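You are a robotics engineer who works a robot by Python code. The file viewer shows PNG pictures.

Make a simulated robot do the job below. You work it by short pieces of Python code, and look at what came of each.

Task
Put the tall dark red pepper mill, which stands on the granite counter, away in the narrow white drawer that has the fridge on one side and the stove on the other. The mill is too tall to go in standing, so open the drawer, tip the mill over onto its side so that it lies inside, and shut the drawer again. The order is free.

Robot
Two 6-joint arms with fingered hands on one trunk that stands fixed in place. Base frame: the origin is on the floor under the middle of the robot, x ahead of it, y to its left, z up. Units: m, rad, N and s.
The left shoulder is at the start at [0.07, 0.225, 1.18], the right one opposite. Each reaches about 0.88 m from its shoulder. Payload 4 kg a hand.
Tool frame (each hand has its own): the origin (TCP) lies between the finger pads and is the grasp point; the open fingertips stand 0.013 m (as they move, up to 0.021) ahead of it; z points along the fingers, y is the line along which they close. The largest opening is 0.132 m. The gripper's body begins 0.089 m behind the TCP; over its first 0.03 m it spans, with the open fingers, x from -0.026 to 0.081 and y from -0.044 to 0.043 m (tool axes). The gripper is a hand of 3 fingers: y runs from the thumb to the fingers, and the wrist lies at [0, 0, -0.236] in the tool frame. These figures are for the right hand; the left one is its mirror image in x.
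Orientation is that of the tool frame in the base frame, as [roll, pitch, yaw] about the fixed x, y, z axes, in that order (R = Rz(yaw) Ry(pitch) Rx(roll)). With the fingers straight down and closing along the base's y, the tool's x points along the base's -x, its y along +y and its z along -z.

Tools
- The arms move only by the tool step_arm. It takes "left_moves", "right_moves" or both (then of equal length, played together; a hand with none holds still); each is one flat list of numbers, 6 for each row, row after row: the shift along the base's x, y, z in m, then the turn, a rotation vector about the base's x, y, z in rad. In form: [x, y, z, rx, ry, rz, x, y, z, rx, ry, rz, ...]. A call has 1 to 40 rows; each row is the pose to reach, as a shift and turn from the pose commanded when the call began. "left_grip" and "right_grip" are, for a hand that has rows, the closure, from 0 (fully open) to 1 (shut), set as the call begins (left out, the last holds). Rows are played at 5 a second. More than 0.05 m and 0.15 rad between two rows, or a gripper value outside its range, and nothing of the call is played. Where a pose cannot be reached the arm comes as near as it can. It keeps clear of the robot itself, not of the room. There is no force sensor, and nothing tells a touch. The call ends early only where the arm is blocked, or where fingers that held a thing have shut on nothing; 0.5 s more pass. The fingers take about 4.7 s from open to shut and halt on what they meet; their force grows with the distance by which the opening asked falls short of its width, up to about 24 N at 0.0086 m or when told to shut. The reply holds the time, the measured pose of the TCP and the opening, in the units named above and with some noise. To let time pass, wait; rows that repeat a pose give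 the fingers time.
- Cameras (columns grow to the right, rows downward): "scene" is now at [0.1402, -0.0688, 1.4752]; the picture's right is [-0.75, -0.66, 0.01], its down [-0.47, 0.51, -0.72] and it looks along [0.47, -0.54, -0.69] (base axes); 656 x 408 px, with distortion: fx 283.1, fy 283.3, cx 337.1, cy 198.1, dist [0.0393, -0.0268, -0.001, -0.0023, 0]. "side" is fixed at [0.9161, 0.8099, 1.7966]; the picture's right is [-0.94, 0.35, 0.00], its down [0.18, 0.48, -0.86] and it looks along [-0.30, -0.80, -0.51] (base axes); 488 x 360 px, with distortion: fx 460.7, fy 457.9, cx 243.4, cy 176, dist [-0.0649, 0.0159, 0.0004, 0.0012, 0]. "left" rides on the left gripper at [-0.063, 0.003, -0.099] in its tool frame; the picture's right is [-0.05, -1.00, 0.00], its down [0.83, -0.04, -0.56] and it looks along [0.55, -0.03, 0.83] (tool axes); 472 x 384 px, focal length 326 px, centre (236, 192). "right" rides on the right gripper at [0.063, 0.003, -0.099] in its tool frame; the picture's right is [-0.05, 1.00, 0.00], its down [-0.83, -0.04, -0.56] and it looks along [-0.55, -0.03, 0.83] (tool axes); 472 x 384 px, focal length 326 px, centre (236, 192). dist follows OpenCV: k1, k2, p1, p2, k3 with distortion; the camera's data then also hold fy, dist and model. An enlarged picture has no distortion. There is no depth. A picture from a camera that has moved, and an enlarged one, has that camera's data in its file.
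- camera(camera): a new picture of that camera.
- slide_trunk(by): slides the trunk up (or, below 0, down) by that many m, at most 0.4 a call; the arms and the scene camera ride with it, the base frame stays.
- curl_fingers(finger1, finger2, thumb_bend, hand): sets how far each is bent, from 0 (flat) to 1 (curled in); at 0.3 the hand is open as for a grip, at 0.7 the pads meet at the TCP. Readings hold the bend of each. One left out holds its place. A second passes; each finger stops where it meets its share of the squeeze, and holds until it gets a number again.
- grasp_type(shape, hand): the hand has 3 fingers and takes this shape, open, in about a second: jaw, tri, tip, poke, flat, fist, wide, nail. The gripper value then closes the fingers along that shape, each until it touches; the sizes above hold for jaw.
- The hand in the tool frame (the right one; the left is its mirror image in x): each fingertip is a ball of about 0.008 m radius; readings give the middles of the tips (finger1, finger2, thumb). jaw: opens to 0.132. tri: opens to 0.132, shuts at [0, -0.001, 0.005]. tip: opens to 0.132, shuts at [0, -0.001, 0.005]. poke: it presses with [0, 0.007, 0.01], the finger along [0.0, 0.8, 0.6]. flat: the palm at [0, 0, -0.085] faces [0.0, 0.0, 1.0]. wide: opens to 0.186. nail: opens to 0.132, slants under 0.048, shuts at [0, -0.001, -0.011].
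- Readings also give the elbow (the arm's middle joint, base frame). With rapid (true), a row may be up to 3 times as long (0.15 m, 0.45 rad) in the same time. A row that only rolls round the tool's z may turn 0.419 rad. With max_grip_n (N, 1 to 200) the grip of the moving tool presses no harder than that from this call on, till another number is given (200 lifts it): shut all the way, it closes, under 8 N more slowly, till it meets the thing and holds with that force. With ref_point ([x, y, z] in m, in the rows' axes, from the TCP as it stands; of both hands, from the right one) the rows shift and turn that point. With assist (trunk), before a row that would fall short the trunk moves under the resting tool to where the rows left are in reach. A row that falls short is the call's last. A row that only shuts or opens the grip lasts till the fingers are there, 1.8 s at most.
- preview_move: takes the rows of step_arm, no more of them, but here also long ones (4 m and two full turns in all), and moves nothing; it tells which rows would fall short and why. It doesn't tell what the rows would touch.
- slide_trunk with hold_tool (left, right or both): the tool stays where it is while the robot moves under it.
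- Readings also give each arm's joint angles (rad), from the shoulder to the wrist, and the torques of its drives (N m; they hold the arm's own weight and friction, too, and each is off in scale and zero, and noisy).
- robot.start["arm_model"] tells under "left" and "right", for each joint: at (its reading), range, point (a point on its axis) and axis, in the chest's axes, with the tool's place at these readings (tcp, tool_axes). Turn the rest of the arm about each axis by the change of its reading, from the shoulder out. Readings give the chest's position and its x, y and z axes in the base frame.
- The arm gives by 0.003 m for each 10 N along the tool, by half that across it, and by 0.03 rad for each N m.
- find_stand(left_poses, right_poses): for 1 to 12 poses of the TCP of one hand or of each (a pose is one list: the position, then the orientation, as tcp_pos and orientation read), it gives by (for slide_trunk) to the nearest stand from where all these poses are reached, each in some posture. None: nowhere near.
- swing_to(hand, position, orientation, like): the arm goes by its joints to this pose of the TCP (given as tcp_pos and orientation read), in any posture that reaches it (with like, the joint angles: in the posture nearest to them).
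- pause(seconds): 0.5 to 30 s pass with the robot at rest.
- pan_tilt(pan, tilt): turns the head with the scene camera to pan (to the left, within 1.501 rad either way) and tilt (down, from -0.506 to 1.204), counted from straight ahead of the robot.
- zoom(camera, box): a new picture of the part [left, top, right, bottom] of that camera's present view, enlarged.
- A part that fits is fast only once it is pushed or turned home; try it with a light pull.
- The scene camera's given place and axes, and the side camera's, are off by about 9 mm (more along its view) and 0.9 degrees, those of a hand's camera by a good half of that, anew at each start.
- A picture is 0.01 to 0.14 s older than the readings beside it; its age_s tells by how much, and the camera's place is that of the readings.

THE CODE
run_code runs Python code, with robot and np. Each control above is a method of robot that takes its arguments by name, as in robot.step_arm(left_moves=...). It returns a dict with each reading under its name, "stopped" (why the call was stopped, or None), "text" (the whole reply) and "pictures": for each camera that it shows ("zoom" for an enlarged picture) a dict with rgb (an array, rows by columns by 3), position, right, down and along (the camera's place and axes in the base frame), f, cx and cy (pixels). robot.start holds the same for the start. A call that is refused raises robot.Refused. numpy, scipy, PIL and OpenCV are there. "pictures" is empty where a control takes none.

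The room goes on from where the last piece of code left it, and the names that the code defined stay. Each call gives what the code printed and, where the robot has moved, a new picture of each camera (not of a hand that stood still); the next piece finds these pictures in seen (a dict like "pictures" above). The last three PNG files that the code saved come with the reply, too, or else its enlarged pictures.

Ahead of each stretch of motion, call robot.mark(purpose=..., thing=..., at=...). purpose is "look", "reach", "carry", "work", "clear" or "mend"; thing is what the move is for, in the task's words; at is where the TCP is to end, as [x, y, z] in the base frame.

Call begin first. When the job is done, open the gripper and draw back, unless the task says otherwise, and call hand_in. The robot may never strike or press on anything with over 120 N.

Request:
begin()

```text
The code runs in /workdir/runs/start0.
time_s: 0.0
left_tcp_pos: [0.548, 0.2263, 1.2051]
left_orientation: [-3.141, -0.002, -3.141]
left_width: 0.132
left_shape: jaw
left_bend: [0.3, 0.3, 0.3]
left_fingertips: [[-0.0122, 0.0745, 0.0052], [0.012, 0.0736, 0.0048], [0.0, -0.0749, 0.0037]]
left_joint angles: [2.817, 0.0, 0.0, 1.415, 0.0, -1.384, 1.571]
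left_joint torques: [12.12, -0.37, -0.12, -4.36, -0.15, -0.07, 0.09]
left_elbow: [0.2047, 0.2232, 1.4763]
right_tcp_pos: [0.6618, -0.2249, 1.1144]
right_orientation: [-3.14, 0.005, 3.141]
right_width: 0.1318
right_shape: jaw
right_bend: [0.3, 0.3, 0.3]
right_fingertips: [[0.0121, 0.0738, 0.005], [-0.0117, 0.0741, 0.0048], [0.0004, -0.0753, 0.0043]]
right_joint angles: [2.368, 0.0, 0.0, 0.977, 0.0, -1.368, -1.571]
right_joint torques: [17.46, -0.46, 0.17, -5.73, 0.15, 0.02, 0.1]
right_elbow: [0.314, -0.2225, 1.3901]
trunk travel left (down, up): [-0.713, 0.127]
chest position: [0.0231, -0.0006, 1.1785]
chest axes: [[0.9998, 0.0, -0.0192], [0.0, 1.0, 0.0], [0.0192, 0.0, 0.9998]]
head pan, tilt: [-0.843, 0.754]
at 0 s; pictures: scene, right, left, side
```

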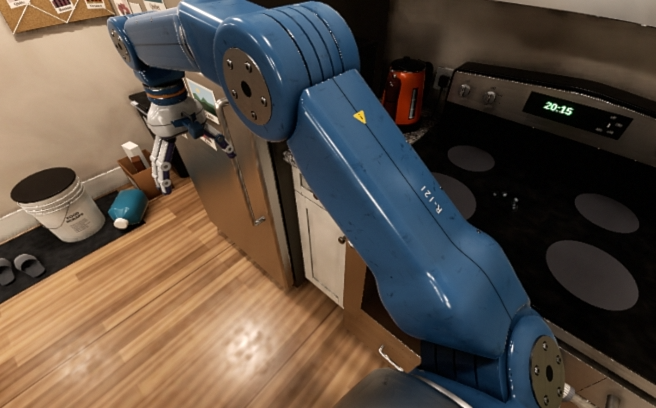

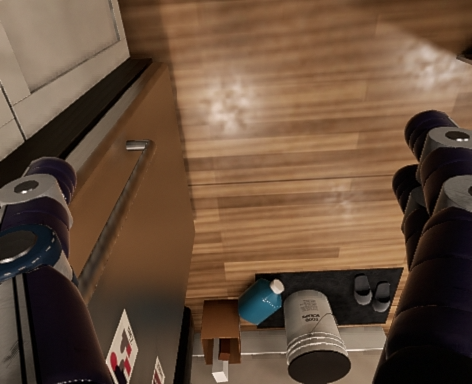

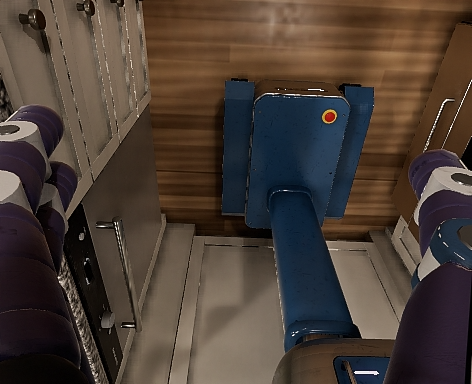

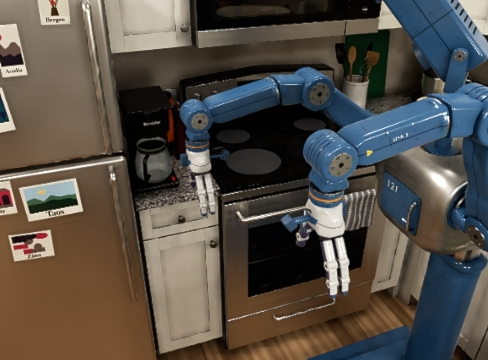

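```python
print(robot.start.keys())
print(robot.start['arm_model'])
for k,v in robot.start['pictures'].items():
    print(k,{a:b for a,b in v.items() if a!='rgb'})
r=robot.zoom(camera='side',box=[110,70,250,250])
r=robot.zoom(camera='side',box=[140,80,220,190])
r=robot.zoom(camera='scene',box=[270,30,460,220])
print(r['text'])
```

```text
dict_keys(['stopped', 'text', 'time_s', 'left_tcp_pos', 'left_orientation', 'left_width', 'left_shape', 'left_bend', 'left_fingertips', 'left_joint angles', 'left_joint torques', 'left_elbow', 'right_tcp_pos', 'right_orientation', 'right_width', 'right_shape', 'right_bend', 'right_fingertips', 'right_joint angles', 'right_joint torques', 'right_elbow', 'trunk travel left (down, up)', 'chest position', 'chest axes', 'head pan, tilt', 'pictures', 'arm_model'])
{'left': {'at': [2.81626, 0.00017, 0.0, 1.41494, -0.00017, -1.3837, 1.5708], 'range': [[-1.15192, 2.96706], [-0.40143, 2.56563], [0.0, 0.0], [0.03491, 2.51327], [-2.86234, 2.86234], [-2.00713, 2.00713], [-3.00197, 3.00197]], 'point': [[0.0473, 0.155, 0.0014], [0.0473, 0.225, 0.0014], [0.0765, 0.225, 0.0936], [0.1731, 0.225, 0.2999], [0.278, 0.225, 0.3143], [0.4914, 0.225, 0.282], [0.4935, 0.225, 0.2271]], 'axis': [[0.0, -1.0, 0.0], [-0.9535, 0.0, 0.3013], [0.0, 0.0, 0.0], [0.0, 1.0, -0.0001], [-0.9887, 0.0, 0.1497], [0.0, -1.0, 0.0], [-0.0369, 0.0, 0.9993]], 'slides': [False, False, False, False, False, False, False], 'tcp': [0.5002, 0.225, 0.0458], 'tool_axes': [[-0.9993, 0.0, -0.0369], [0.0, 1.0, 0.0], [0.0369, 0.0, -0.9993]]}, 'right': {'at': [2.36806, 0.00017, 0.0, 0.97651, 0.0, -1.36904, -1.57115], 'range': [[-1.15192, 2.96706], [-0.40143, 2.56563], [0.0, 0.0], [0.03491, 2.51327], [-2.86234, 2.86234], [-2.00713, 2.00713], [-3.00197, 3.00197]], 'point': [[0.0473, -0.155, 0.0013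], [0.0473, -0.225, 0.0013], [0.1136, -0.225, 0.0719], [0.29, -0.225, 0.2159], [0.3951, -0.2251, 0.2293], [0.6082, -0.2251, 0.1949], [0.6105, -0.2251, 0.14]], 'axis': [[0.0, -1.0, 0.0], [0.7288, 0.0, -0.6848], [0.0, 0.0, 0.0], [0.0001, 1.0, 0.0001], [0.9872, -0.0001, -0.1594], [-0.0001, -1.0, -0.0001], [0.0417, 0.0001, -0.9991]], 'slides': [False, False, False, False, False, False, False], 'tcp': [0.6181, -0.225, -0.0412], 'tool_axes': [[-0.9991, -0.0002, -0.0417], [-0.0002, 1.0, 0.0001], [0.0417, 0.0001, -0.9991]]}}
scene {'position': array([ 0.1402, -0.0688,  1.4752]), 'right': array([-0.7468, -0.6648,  0.0144]), 'down': array([-0.4692,  0.5115, -0.7199]), 'along': array([ 0.4712, -0.5444, -0.694 ]), 'f': 283.1, 'cx': 337.1, 'cy': 198.1, 'fy': 283.3, 'dist': array([ 0.0393, -0.0268, -0.001 , -0.0023,  0.    ]), 'model': 'radial', 'age_s': 0.027}
right {'position': array([ 0.5994, -0.2204,  1.2123]), 'right': array([5.270e-02, 9.987e-01, 7.000e-04]), 'down': array([ 0.8288, -0.0441,  0.5579]), 'along': array([ 0.5572, -0.0287, -0.8299]), 'f': 326.4, 'cx': 236.0, 'cy': 192.0, 'age_s': 0.025}
left {'position': array([0.6117, 0.2278, 1.3052]), 'right': array([ 5.220e-02, -9.987e-01,  9.000e-04]), 'down': array([-0.8296, -0.0429,  0.5567]), 'along': array([-0.5558, -0.0298, -0.8308]), 'f': 326.4, 'cx': 236.0, 'cy': 192.0, 'age_s': 0.048}
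side {'position': array([0.9161, 0.8099, 1.7966]), 'right': array([-0.9363,  0.3512,  0.    ]), 'down': array([ 0.1794,  0.4785, -0.8596]), 'along': array([-0.3019, -0.8048, -0.511 ]), 'f': 460.7, 'cx': 243.4, 'cy': 176.0, 'fy': 457.9, 'dist': array([-0.0649,  0.0159,  0.0004,  0.0012,  0.    ]), 'model': 'radial', 'age_s': 0.031}
2.19 times; it has an f, cx and cy of its own
at 0 s; pictures: 002_zoom.png, 003_zoom.png, 004_zoom.png
```

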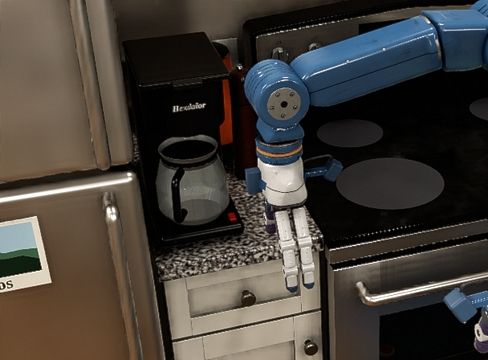

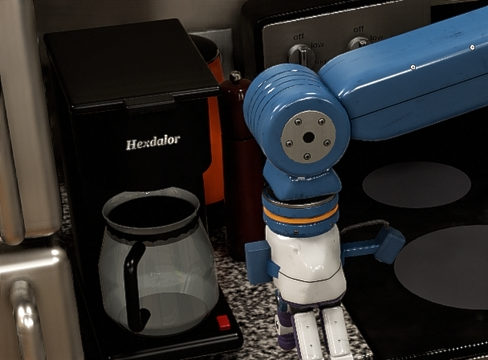

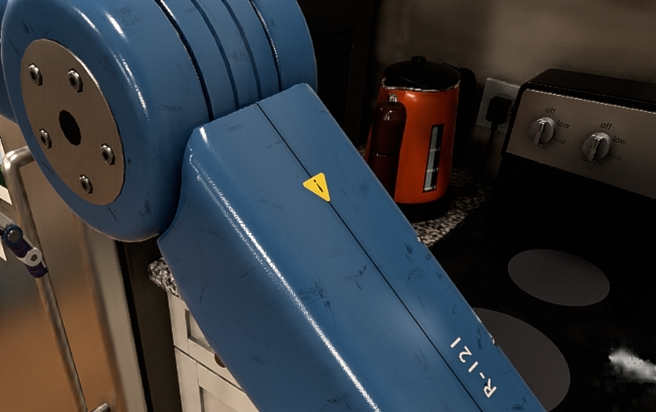

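```python
import cv2
from PIL import Image
from scipy.spatial.transform import Rotation as Rot
def ray(p,u,v):
    if 'dist' in p and p.get('dist') is not None:
        K=np.array([[p['f'],0,p['cx']],[0,p.get('fy',p['f']),p['cy']],[0,0,1]])
        x,y=cv2.undistortPoints(np.array([[[u,v]]],float),K,np.array(p['dist']))[0,0]
    else:
        x,y=(u-p['cx'])/p['f'],(v-p['cy'])/p.get('fy',p['f'])
    d=np.array(p['along'])+x*np.array(p['right'])+y*np.array(p['down'])
    return np.array(p['position']),d/np.linalg.norm(d)
def proj(p,X):
    X=np.atleast_2d(X)-np.array(p['position'])
    c=np.stack([X@p['right'],X@p['down'],X@p['along']],1)
    K=np.array([[p['f'],0,p['cx']],[0,p.get('fy',p['f']),p['cy']],[0,0,1]])
    d=np.array(p['dist']) if p.get('dist') is not None else np.zeros(5)
    return cv2.projectPoints(c,np.zeros(3),np.zeros(3),K,d)[0][:,0]
def tri(*rays):
    A=np.zeros((3,3));b=np.zeros(3)
    for o,d in rays:
        M=np.eye(3)-np.outer(d,d);A+=M;b+=M@o
    X=np.linalg.solve(A,b)
    return X,[round(float(np.linalg.norm(np.cross(X-o,d))),4) for o,d in rays]
def hit(r,ax,val):
    o,d=r;return o+d*(val-o[ax])/d[ax]
def save(p,name,s=2,gamma=0.6):
    im=(255*(p['rgb']/255.)**gamma).astype(np.uint8)
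    Image.fromarray(im).resize((im.shape[1]*s,im.shape[0]*s),Image.BICUBIC).save(name)
def zoom(cam,box,name=None,s=2,gamma=0.6):
    p=robot.zoom(camera=cam,box=box)['pictures']['zoom']
    if name: save(p,name,s,gamma)
    return p
np.set_printoptions(precision=4,suppress=True)
zA=zoom('side',[150,90,230,150],'a.png')
zB=zoom('scene',[360,50,460,130],'b.png')
zC=zoom('side',[125,170,245,260],'c.png')
for z in (zA,zB,zC): print({a:b for a,b in z.items() if a!='rgb'},z['rgb'].shape)
```

```text
{'position': array([0.9161, 0.8099, 1.7966]), 'right': array([-0.9363,  0.3512,  0.    ]), 'down': array([ 0.1794,  0.4785, -0.8596]), 'along': array([-0.3019, -0.8048, -0.511 ]), 'f': 2722.6, 'cx': 561.1, 'cy': 514.3, 'age_s': 0.031} (360, 488, 3)
{'position': array([ 0.1402, -0.0688,  1.4752]), 'right': array([-0.7468, -0.6648,  0.0144]), 'down': array([-0.4692,  0.5115, -0.7199]), 'along': array([ 0.4712, -0.5444, -0.694 ]), 'f': 1475.4, 'cx': -50.1, 'cy': 763.4, 'age_s': 0.027} (412, 656, 3)
{'position': array([0.9161, 0.8099, 1.7966]), 'right': array([-0.9363,  0.3512,  0.    ]), 'down': array([ 0.1794,  0.4785, -0.8596]), 'along': array([-0.3019, -0.8048, -0.511 ]), 'f': 1817.6, 'cx': 476.0, 'cy': 23.8, 'age_s': 0.031} (360, 488, 3)
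at 0 s; pictures: a.png, b.png, c.png
```

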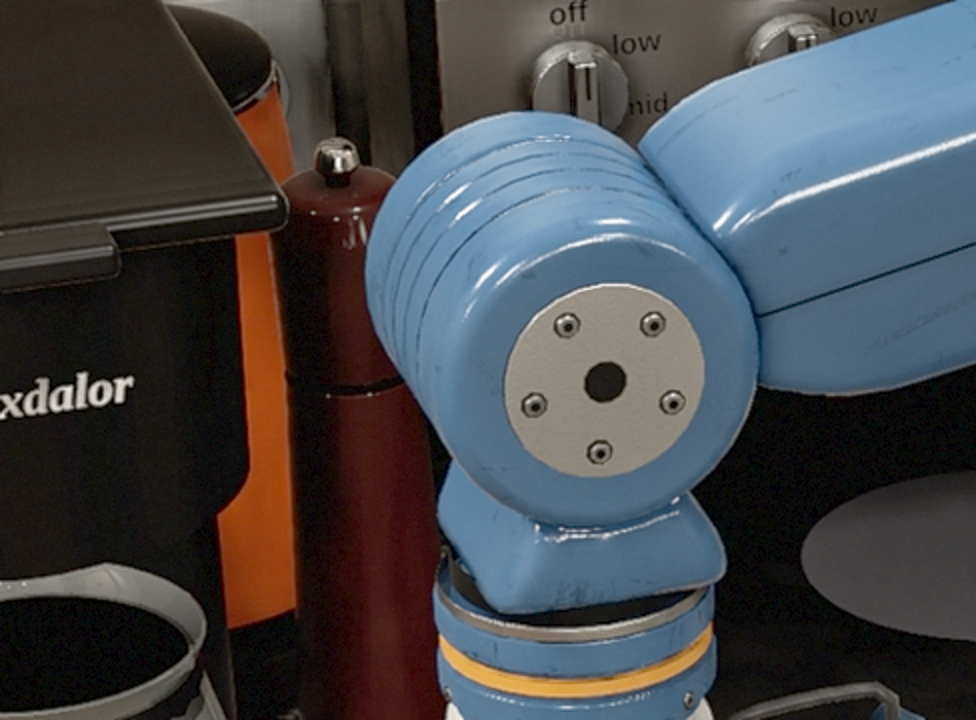

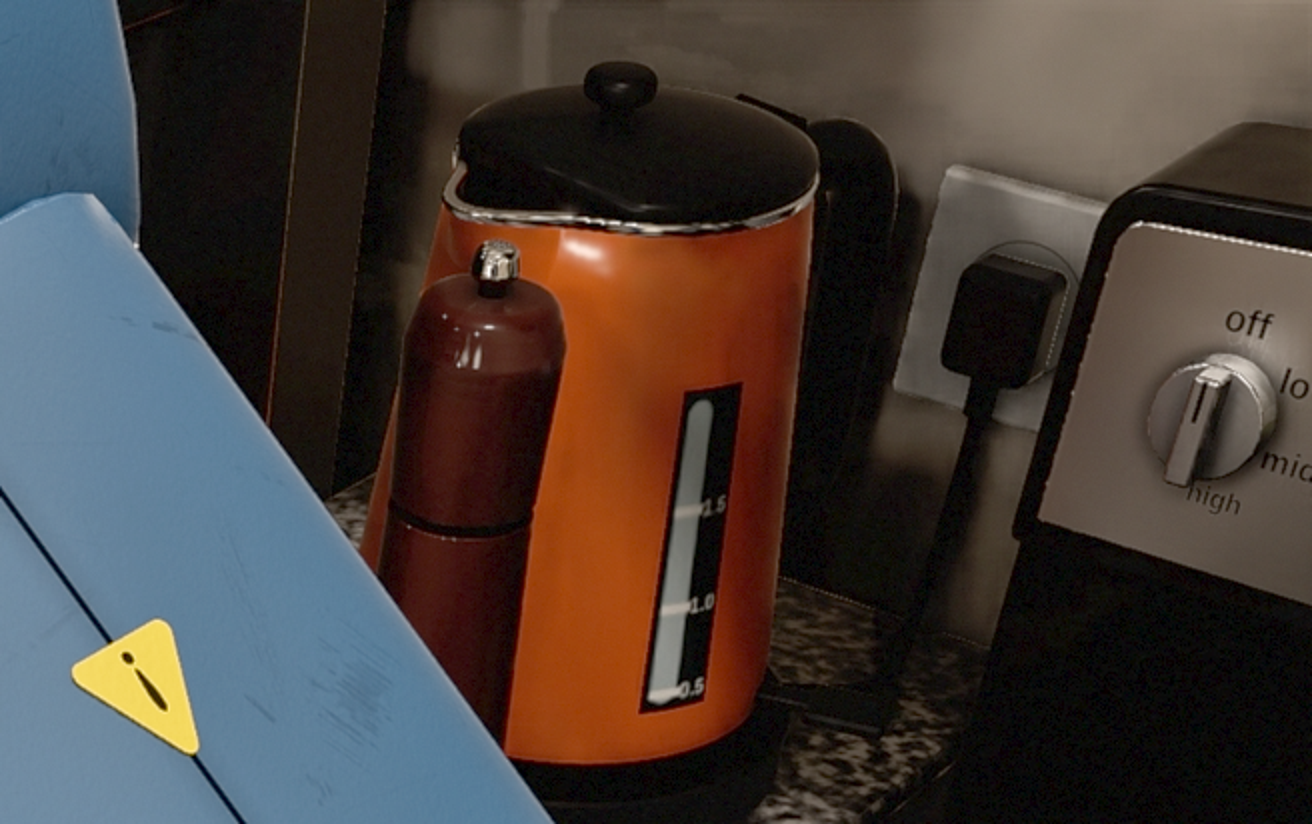

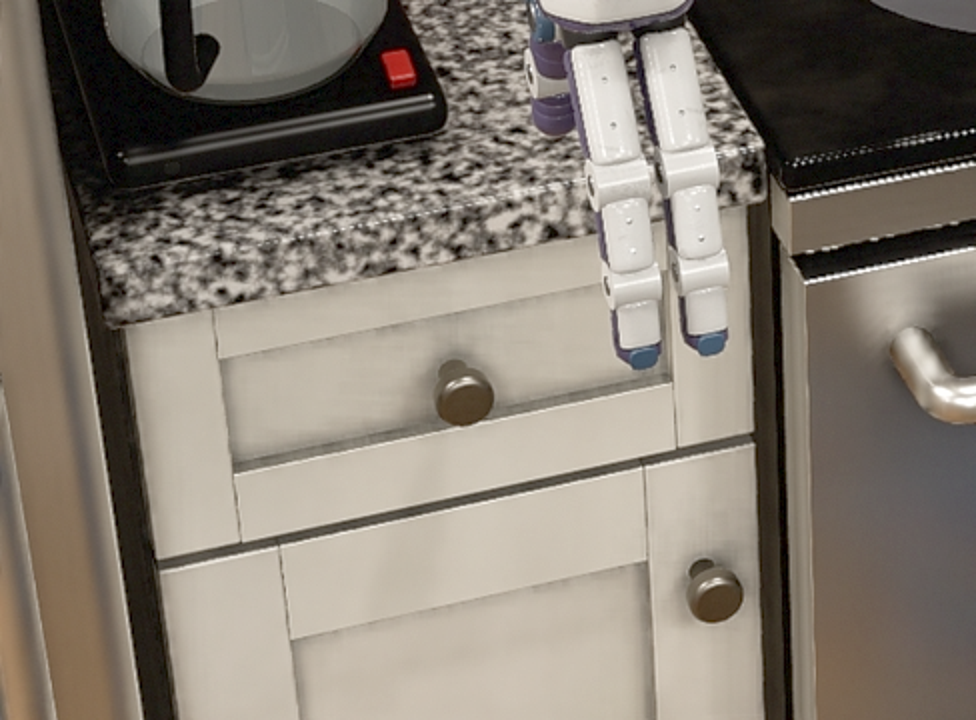

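```python
zD=zoom('scene',[270,140,370,260],'a.png')
zE=zoom('scene',[275,190,375,320],'b.png')
zF=zoom('side',[130,240,290,360],'c.png')
print('mill top',tri(ray(zA,337/2,155/2),ray(zB,497/2,260/2)))
print('stove knob',tri(ray(zA,582/2,58/2),ray(zB,1213/2,378/2)))
```

```text
mill top (array([ 0.5753, -0.8167,  1.1514]), [0.0054, 0.0054])
stove knob (array([ 0.4377, -1.0286,  1.0923]), [0.0063, 0.0063])
at 0 s; pictures: a.png, b.png, c.png
```

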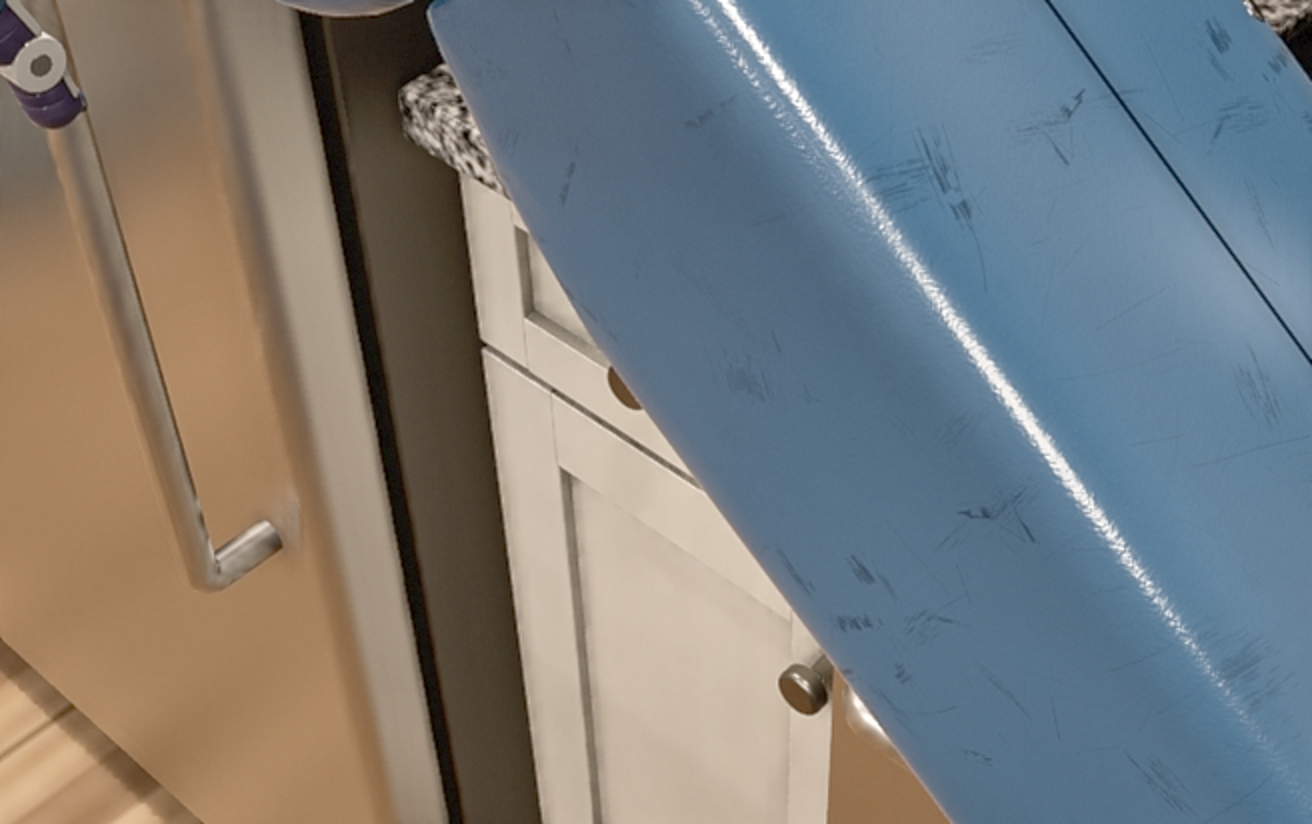

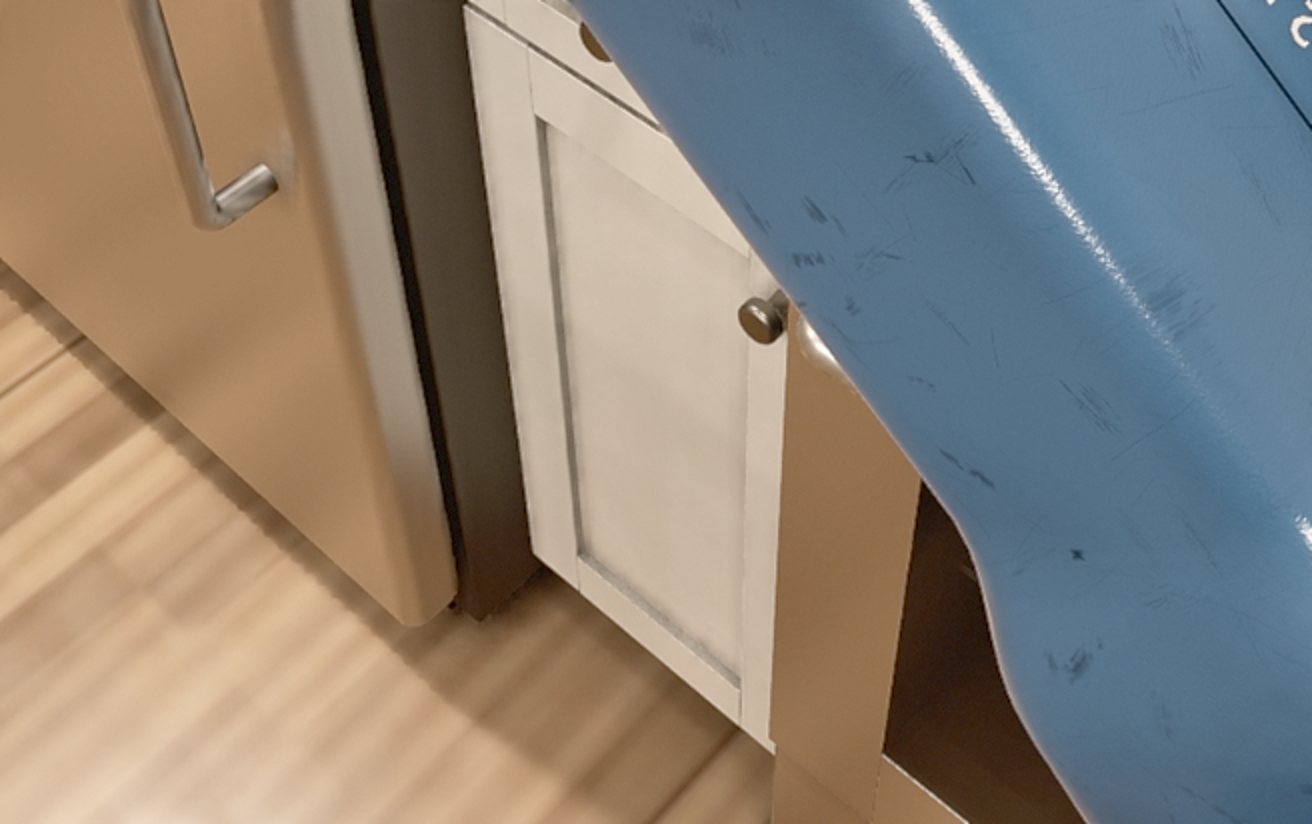

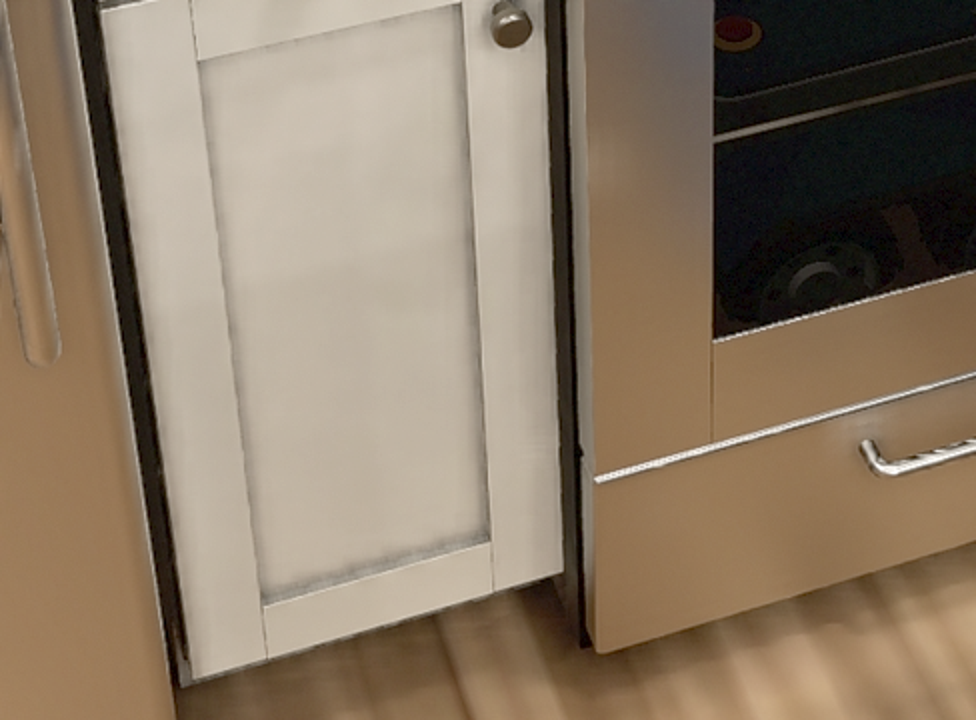

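```python
def R2(p,u,v): return ray(p,u/2,v/2)
print('door knob',tri(R2(zC,715,597),R2(zD,800,690)))
print('drawer knob',tri(R2(zC,465,400),R2(zD,626,385)))
print('drawer BL',tri(R2(zC,158,559),R2(zD,481,341)))
print('door TL',tri(R2(zC,161,571),R2(zD,483,349)))
print('door inner TL',tri(R2(zC,290,640),R2(zD,560,466)))
print('drawer inner TL',tri(R2(zC,219,360),R2(zD,514,225)))
print('drawer inner BL',tri(R2(zC,234,474),R2(zD,523,319)))
print('door BL',tri(R2(zF,193,680),R2(zE,533,552)))
print('door inner BL',tri(R2(zF,262,606),R2(zE,578,556)))
print('door inner BR',tri(R2(zF,491,542),R2(zE,740,690)))
print('fridge handle',tri(R2(zF,42,355),R2(zE,210,215)))
P=robot.start['pictures']
save(P['right'],'a.png')
save(P['side'],'b.png',3)
zG=zoom('right',[0,0,200,170],'c.png')
```

```text
door knob (array([ 0.5358, -0.5518,  0.6503]), [0.0078, 0.0078])
drawer knob (array([ 0.6512, -0.5467,  0.8029]), [0.0063, 0.0063])
drawer BL (array([ 0.7954, -0.5723,  0.7291]), [0.0045, 0.0045])
door TL (array([ 0.7951, -0.5726,  0.7223]), [0.005, 0.005])
door inner TL (array([ 0.7398, -0.5748,  0.6629]), [0.0054, 0.0054])
drawer inner TL (array([ 0.7563, -0.5721,  0.8338]), [0.005, 0.005])
drawer inner BL (array([ 0.7562, -0.5719,  0.769 ]), [0.005, 0.005])
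door BL (array([ 0.7982, -0.5784,  0.0743]), [0.0056, 0.0056])
door inner BL (array([ 0.7405, -0.5794,  0.1317]), [0.0059, 0.0059])
door inner BR (array([ 0.5624, -0.5811,  0.1285]), [0.0082, 0.0082])
fridge handle (array([ 0.8724, -0.4132,  0.6024]), [0.0052, 0.0052])
at 0 s; pictures: a.png, b.png, c.png
```

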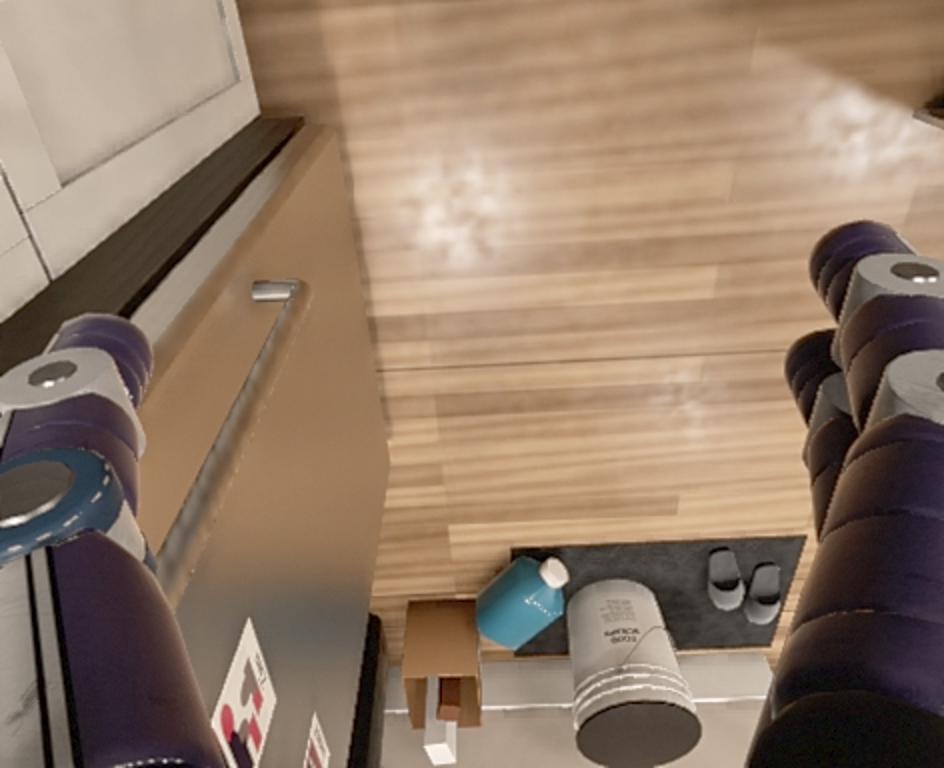

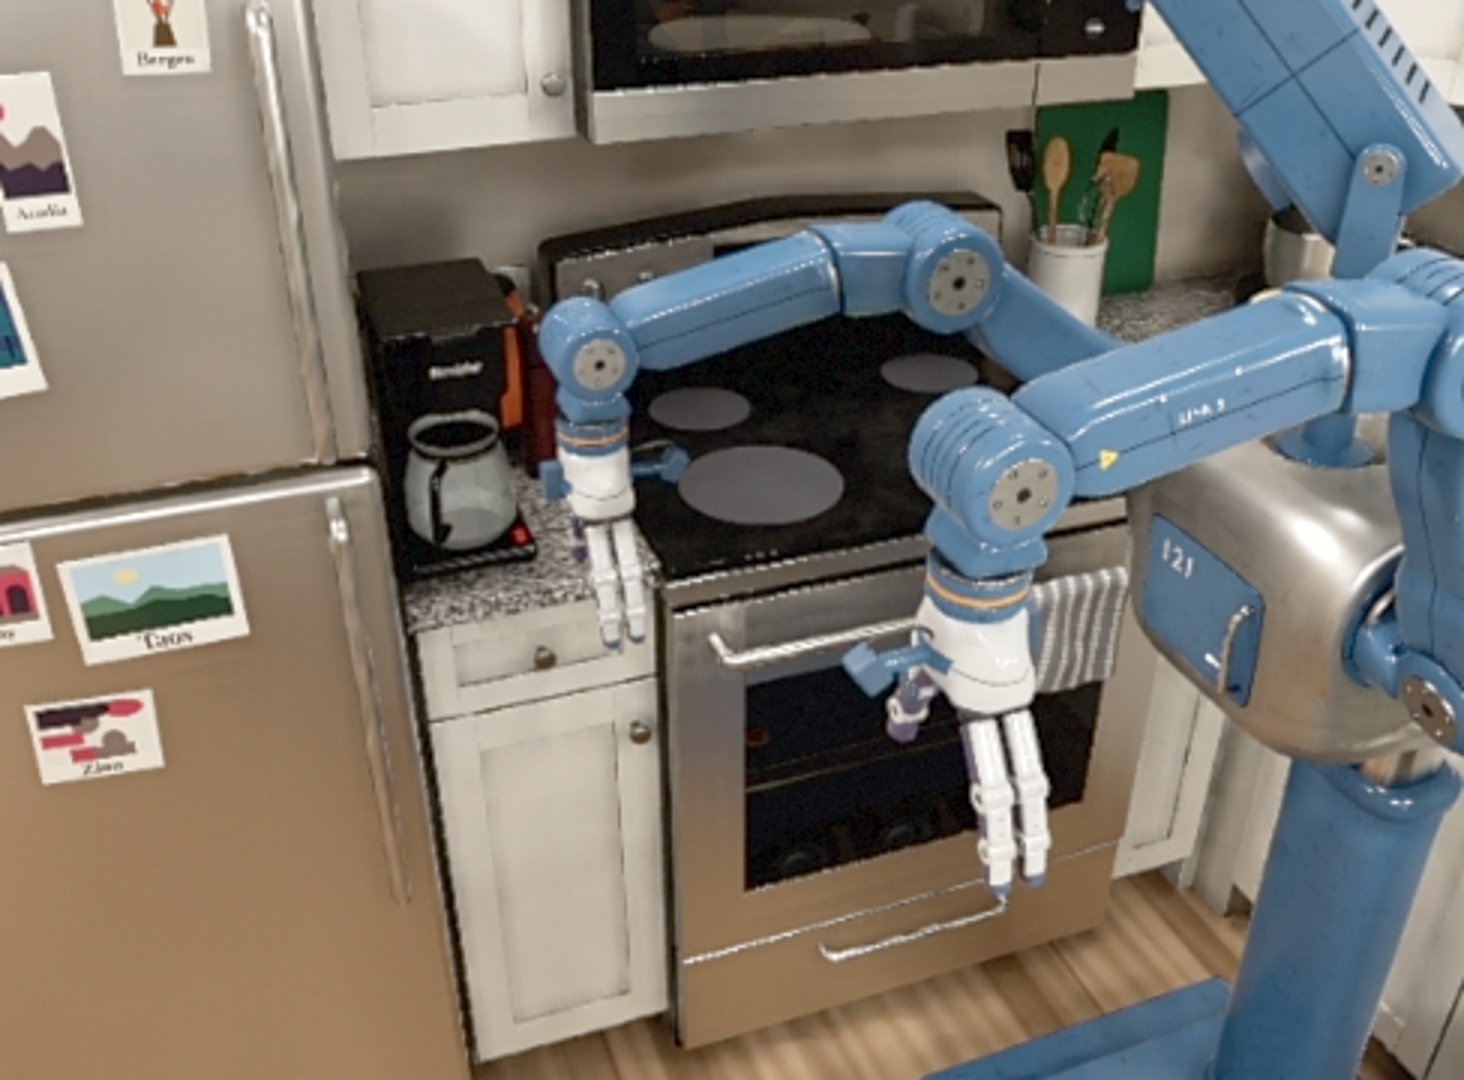

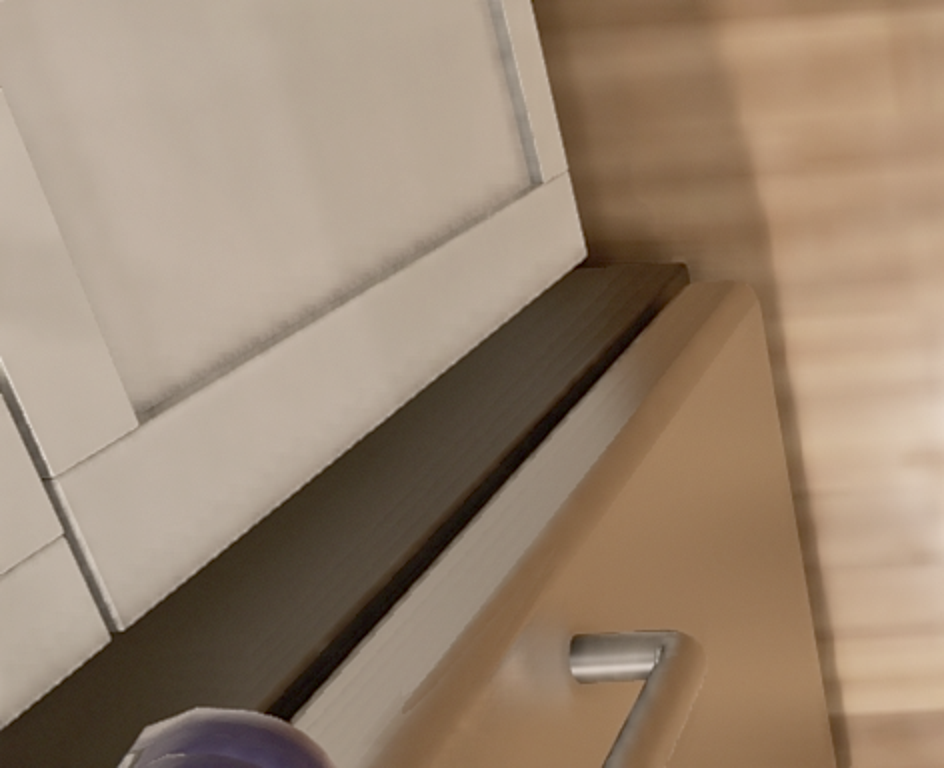

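```python
from scipy.optimize import least_squares
AM=robot.start['arm_model']
def fk(q,chest,axes,hand='right'):
    m=AM[hand];R=np.eye(3);t=np.zeros(3);pts=[]
    for i in range(7):
        p=np.array(m['point'][i]);a=np.array(m['axis'][i])
        pts.append(R@p+t)
        if np.linalg.norm(a)>0:
            Ri=Rot.from_rotvec(a/np.linalg.norm(a)*(q[i]-m['at'][i])).as_matrix()
            t=t+R@(p-Ri@p);R=R@Ri
    C=np.array(axes).T;c=np.array(chest)
    return C@(R@np.array(m['tcp'])+t)+c, C@R@np.array(m['tool_axes']).T, np.array([C@p+c for p in pts])
S=robot.start
p,R,pts=fk(S['right_joint angles'],S['chest position'],S['chest axes']);print(p,R,pts,sep='\n')
print(Rot.from_euler('xyz',S['right_orientation']).as_matrix())
zH=zoom('scene',[110,70,260,210],'a.png')
zI=zoom('side',[270,190,370,310],'b.png')
zJ=zoom('side',[110,75,230,215],'c.png')
```

```text
[ 0.6404 -0.2255  1.1253]
[[-0.9997 -0.0002  0.023 ]
 [-0.0002  1.     -0.    ]
 [-0.023  -0.     -0.9997]]
[[ 0.0704 -0.1556  1.1789]
 [ 0.0704 -0.2256  1.1789]
 [ 0.1381 -0.2256  1.2482]
 [ 0.3172 -0.2255  1.3888]
 [ 0.4225 -0.2256  1.4001]
 [ 0.6349 -0.2256  1.3615]
 [ 0.6362 -0.2256  1.3066]]
[[-1.      0.0006  0.005 ]
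 [ 0.0006  1.     -0.0016]
 [-0.005  -0.0016 -1.    ]]
at 0 s; pictures: a.png, b.png, c.png
```

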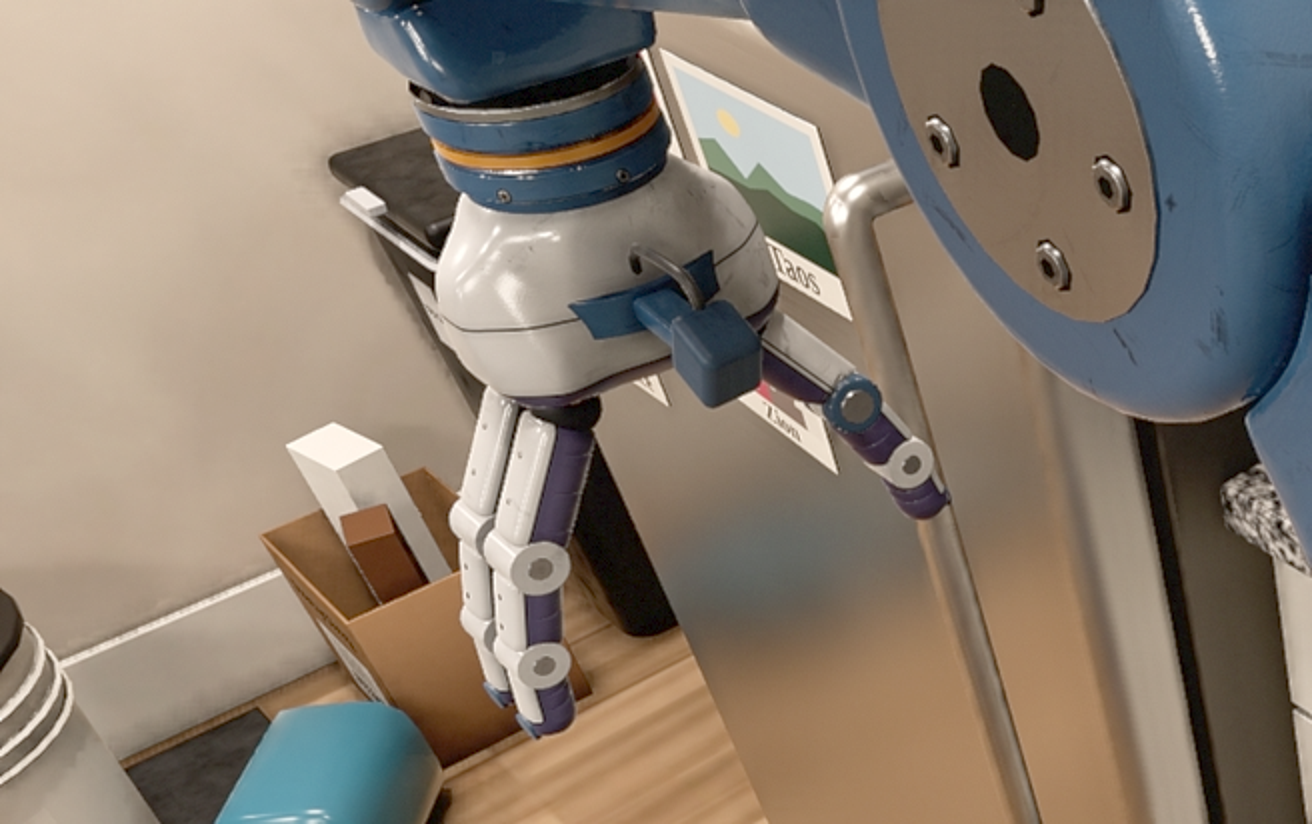

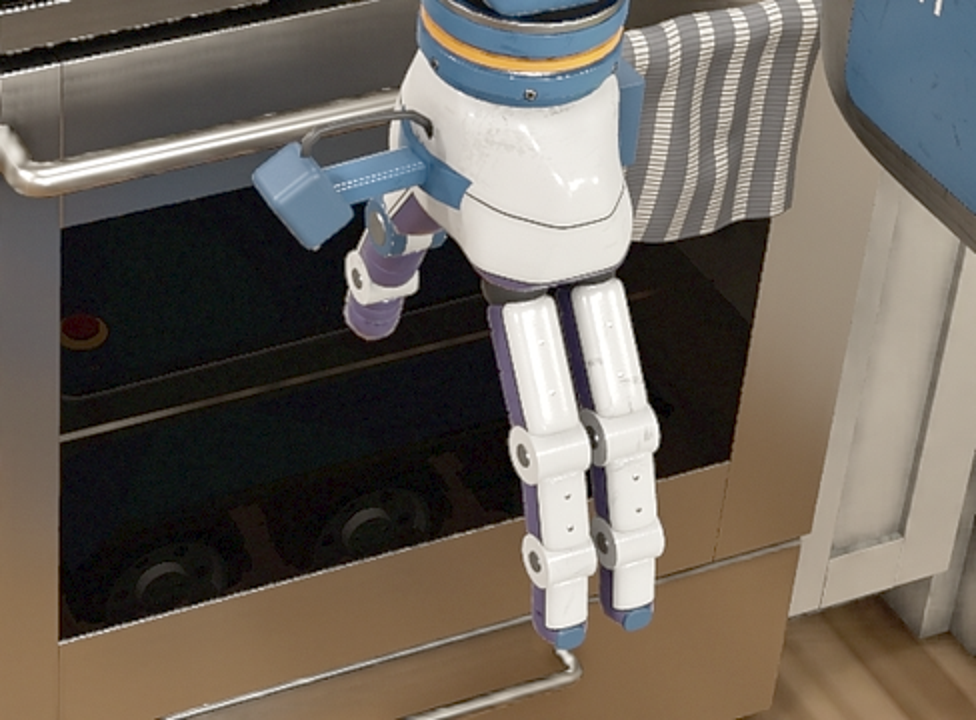

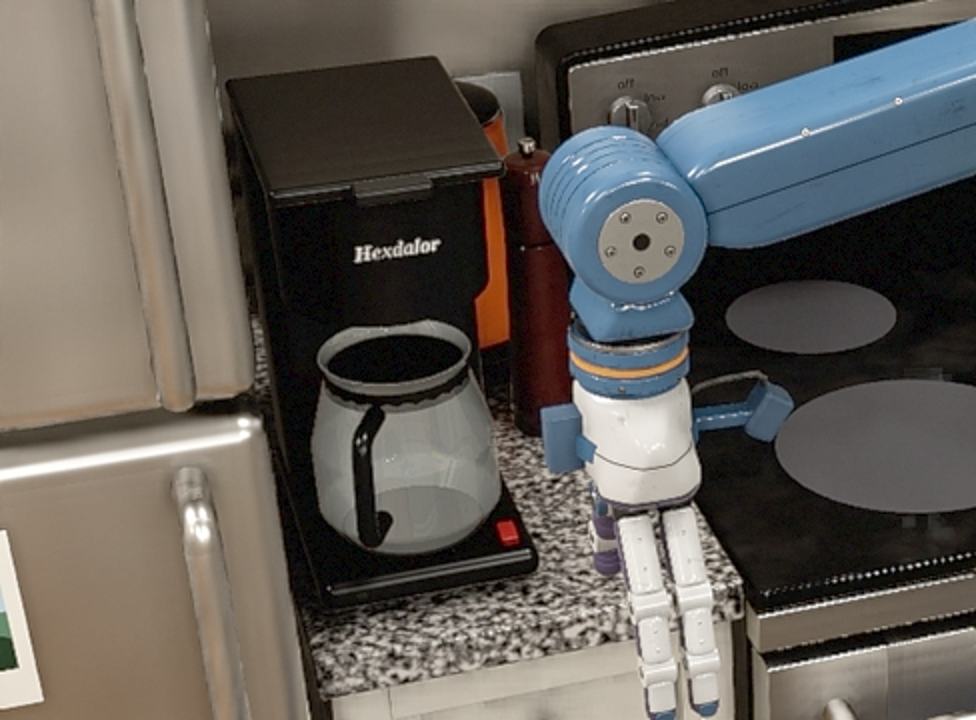

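```python
def pose(r,h='right'): return np.array(r[h+'_tcp_pos']),Rot.from_euler('xyz',r[h+'_orientation']).as_matrix()
def overlay(p,name,groups,s=2,gamma=0.6):
    im=(255*(p['rgb']/255.)**gamma).astype(np.uint8)
    im=cv2.resize(im,None,fx=s,fy=s,interpolation=cv2.INTER_CUBIC)
    for X,c in groups:
        for u,v in proj(p,np.array(X,float)):
            if abs(u)<1e4 and abs(v)<1e4: cv2.circle(im,(int(u*s),int(v*s)),3,c,-1)
    Image.fromarray(im).save(name)
G=[]
for h in ('right','left'):
    p0,R0=pose(S,h);tips=np.array(S[h+'_fingertips']+[[0,0,-0.236],[0,0.04,-0.236]])
    G.append((p0+tips@R0.T,(0,255,0)))
    p,R,pts=fk(S[h+'_joint angles'],S['chest position'],S['chest axes'],h)
    print(h,p,p0,pts[3],S[h+'_elbow'])
    G.append((p+tips@R.T,(255,0,0)));G.append((pts,(255,255,0)))
overlay(zH,'a.png',G);overlay(zJ,'b.png',G);overlay(P['side'],'c.png',G,3)
print(robot.camera(camera='side')['text'])
```

```text
right [ 0.6404 -0.2255  1.1253] [ 0.6618 -0.2249  1.1144] [ 0.3172 -0.2255  1.3888] [0.314, -0.2225, 1.3901]
left [0.524  0.2243 1.215 ] [0.548  0.2263 1.2051] [0.2017 0.2243 1.4751] [0.2047, 0.2232, 1.4763]
taken
at 0 s; pictures: a.png, b.png, c.png
```

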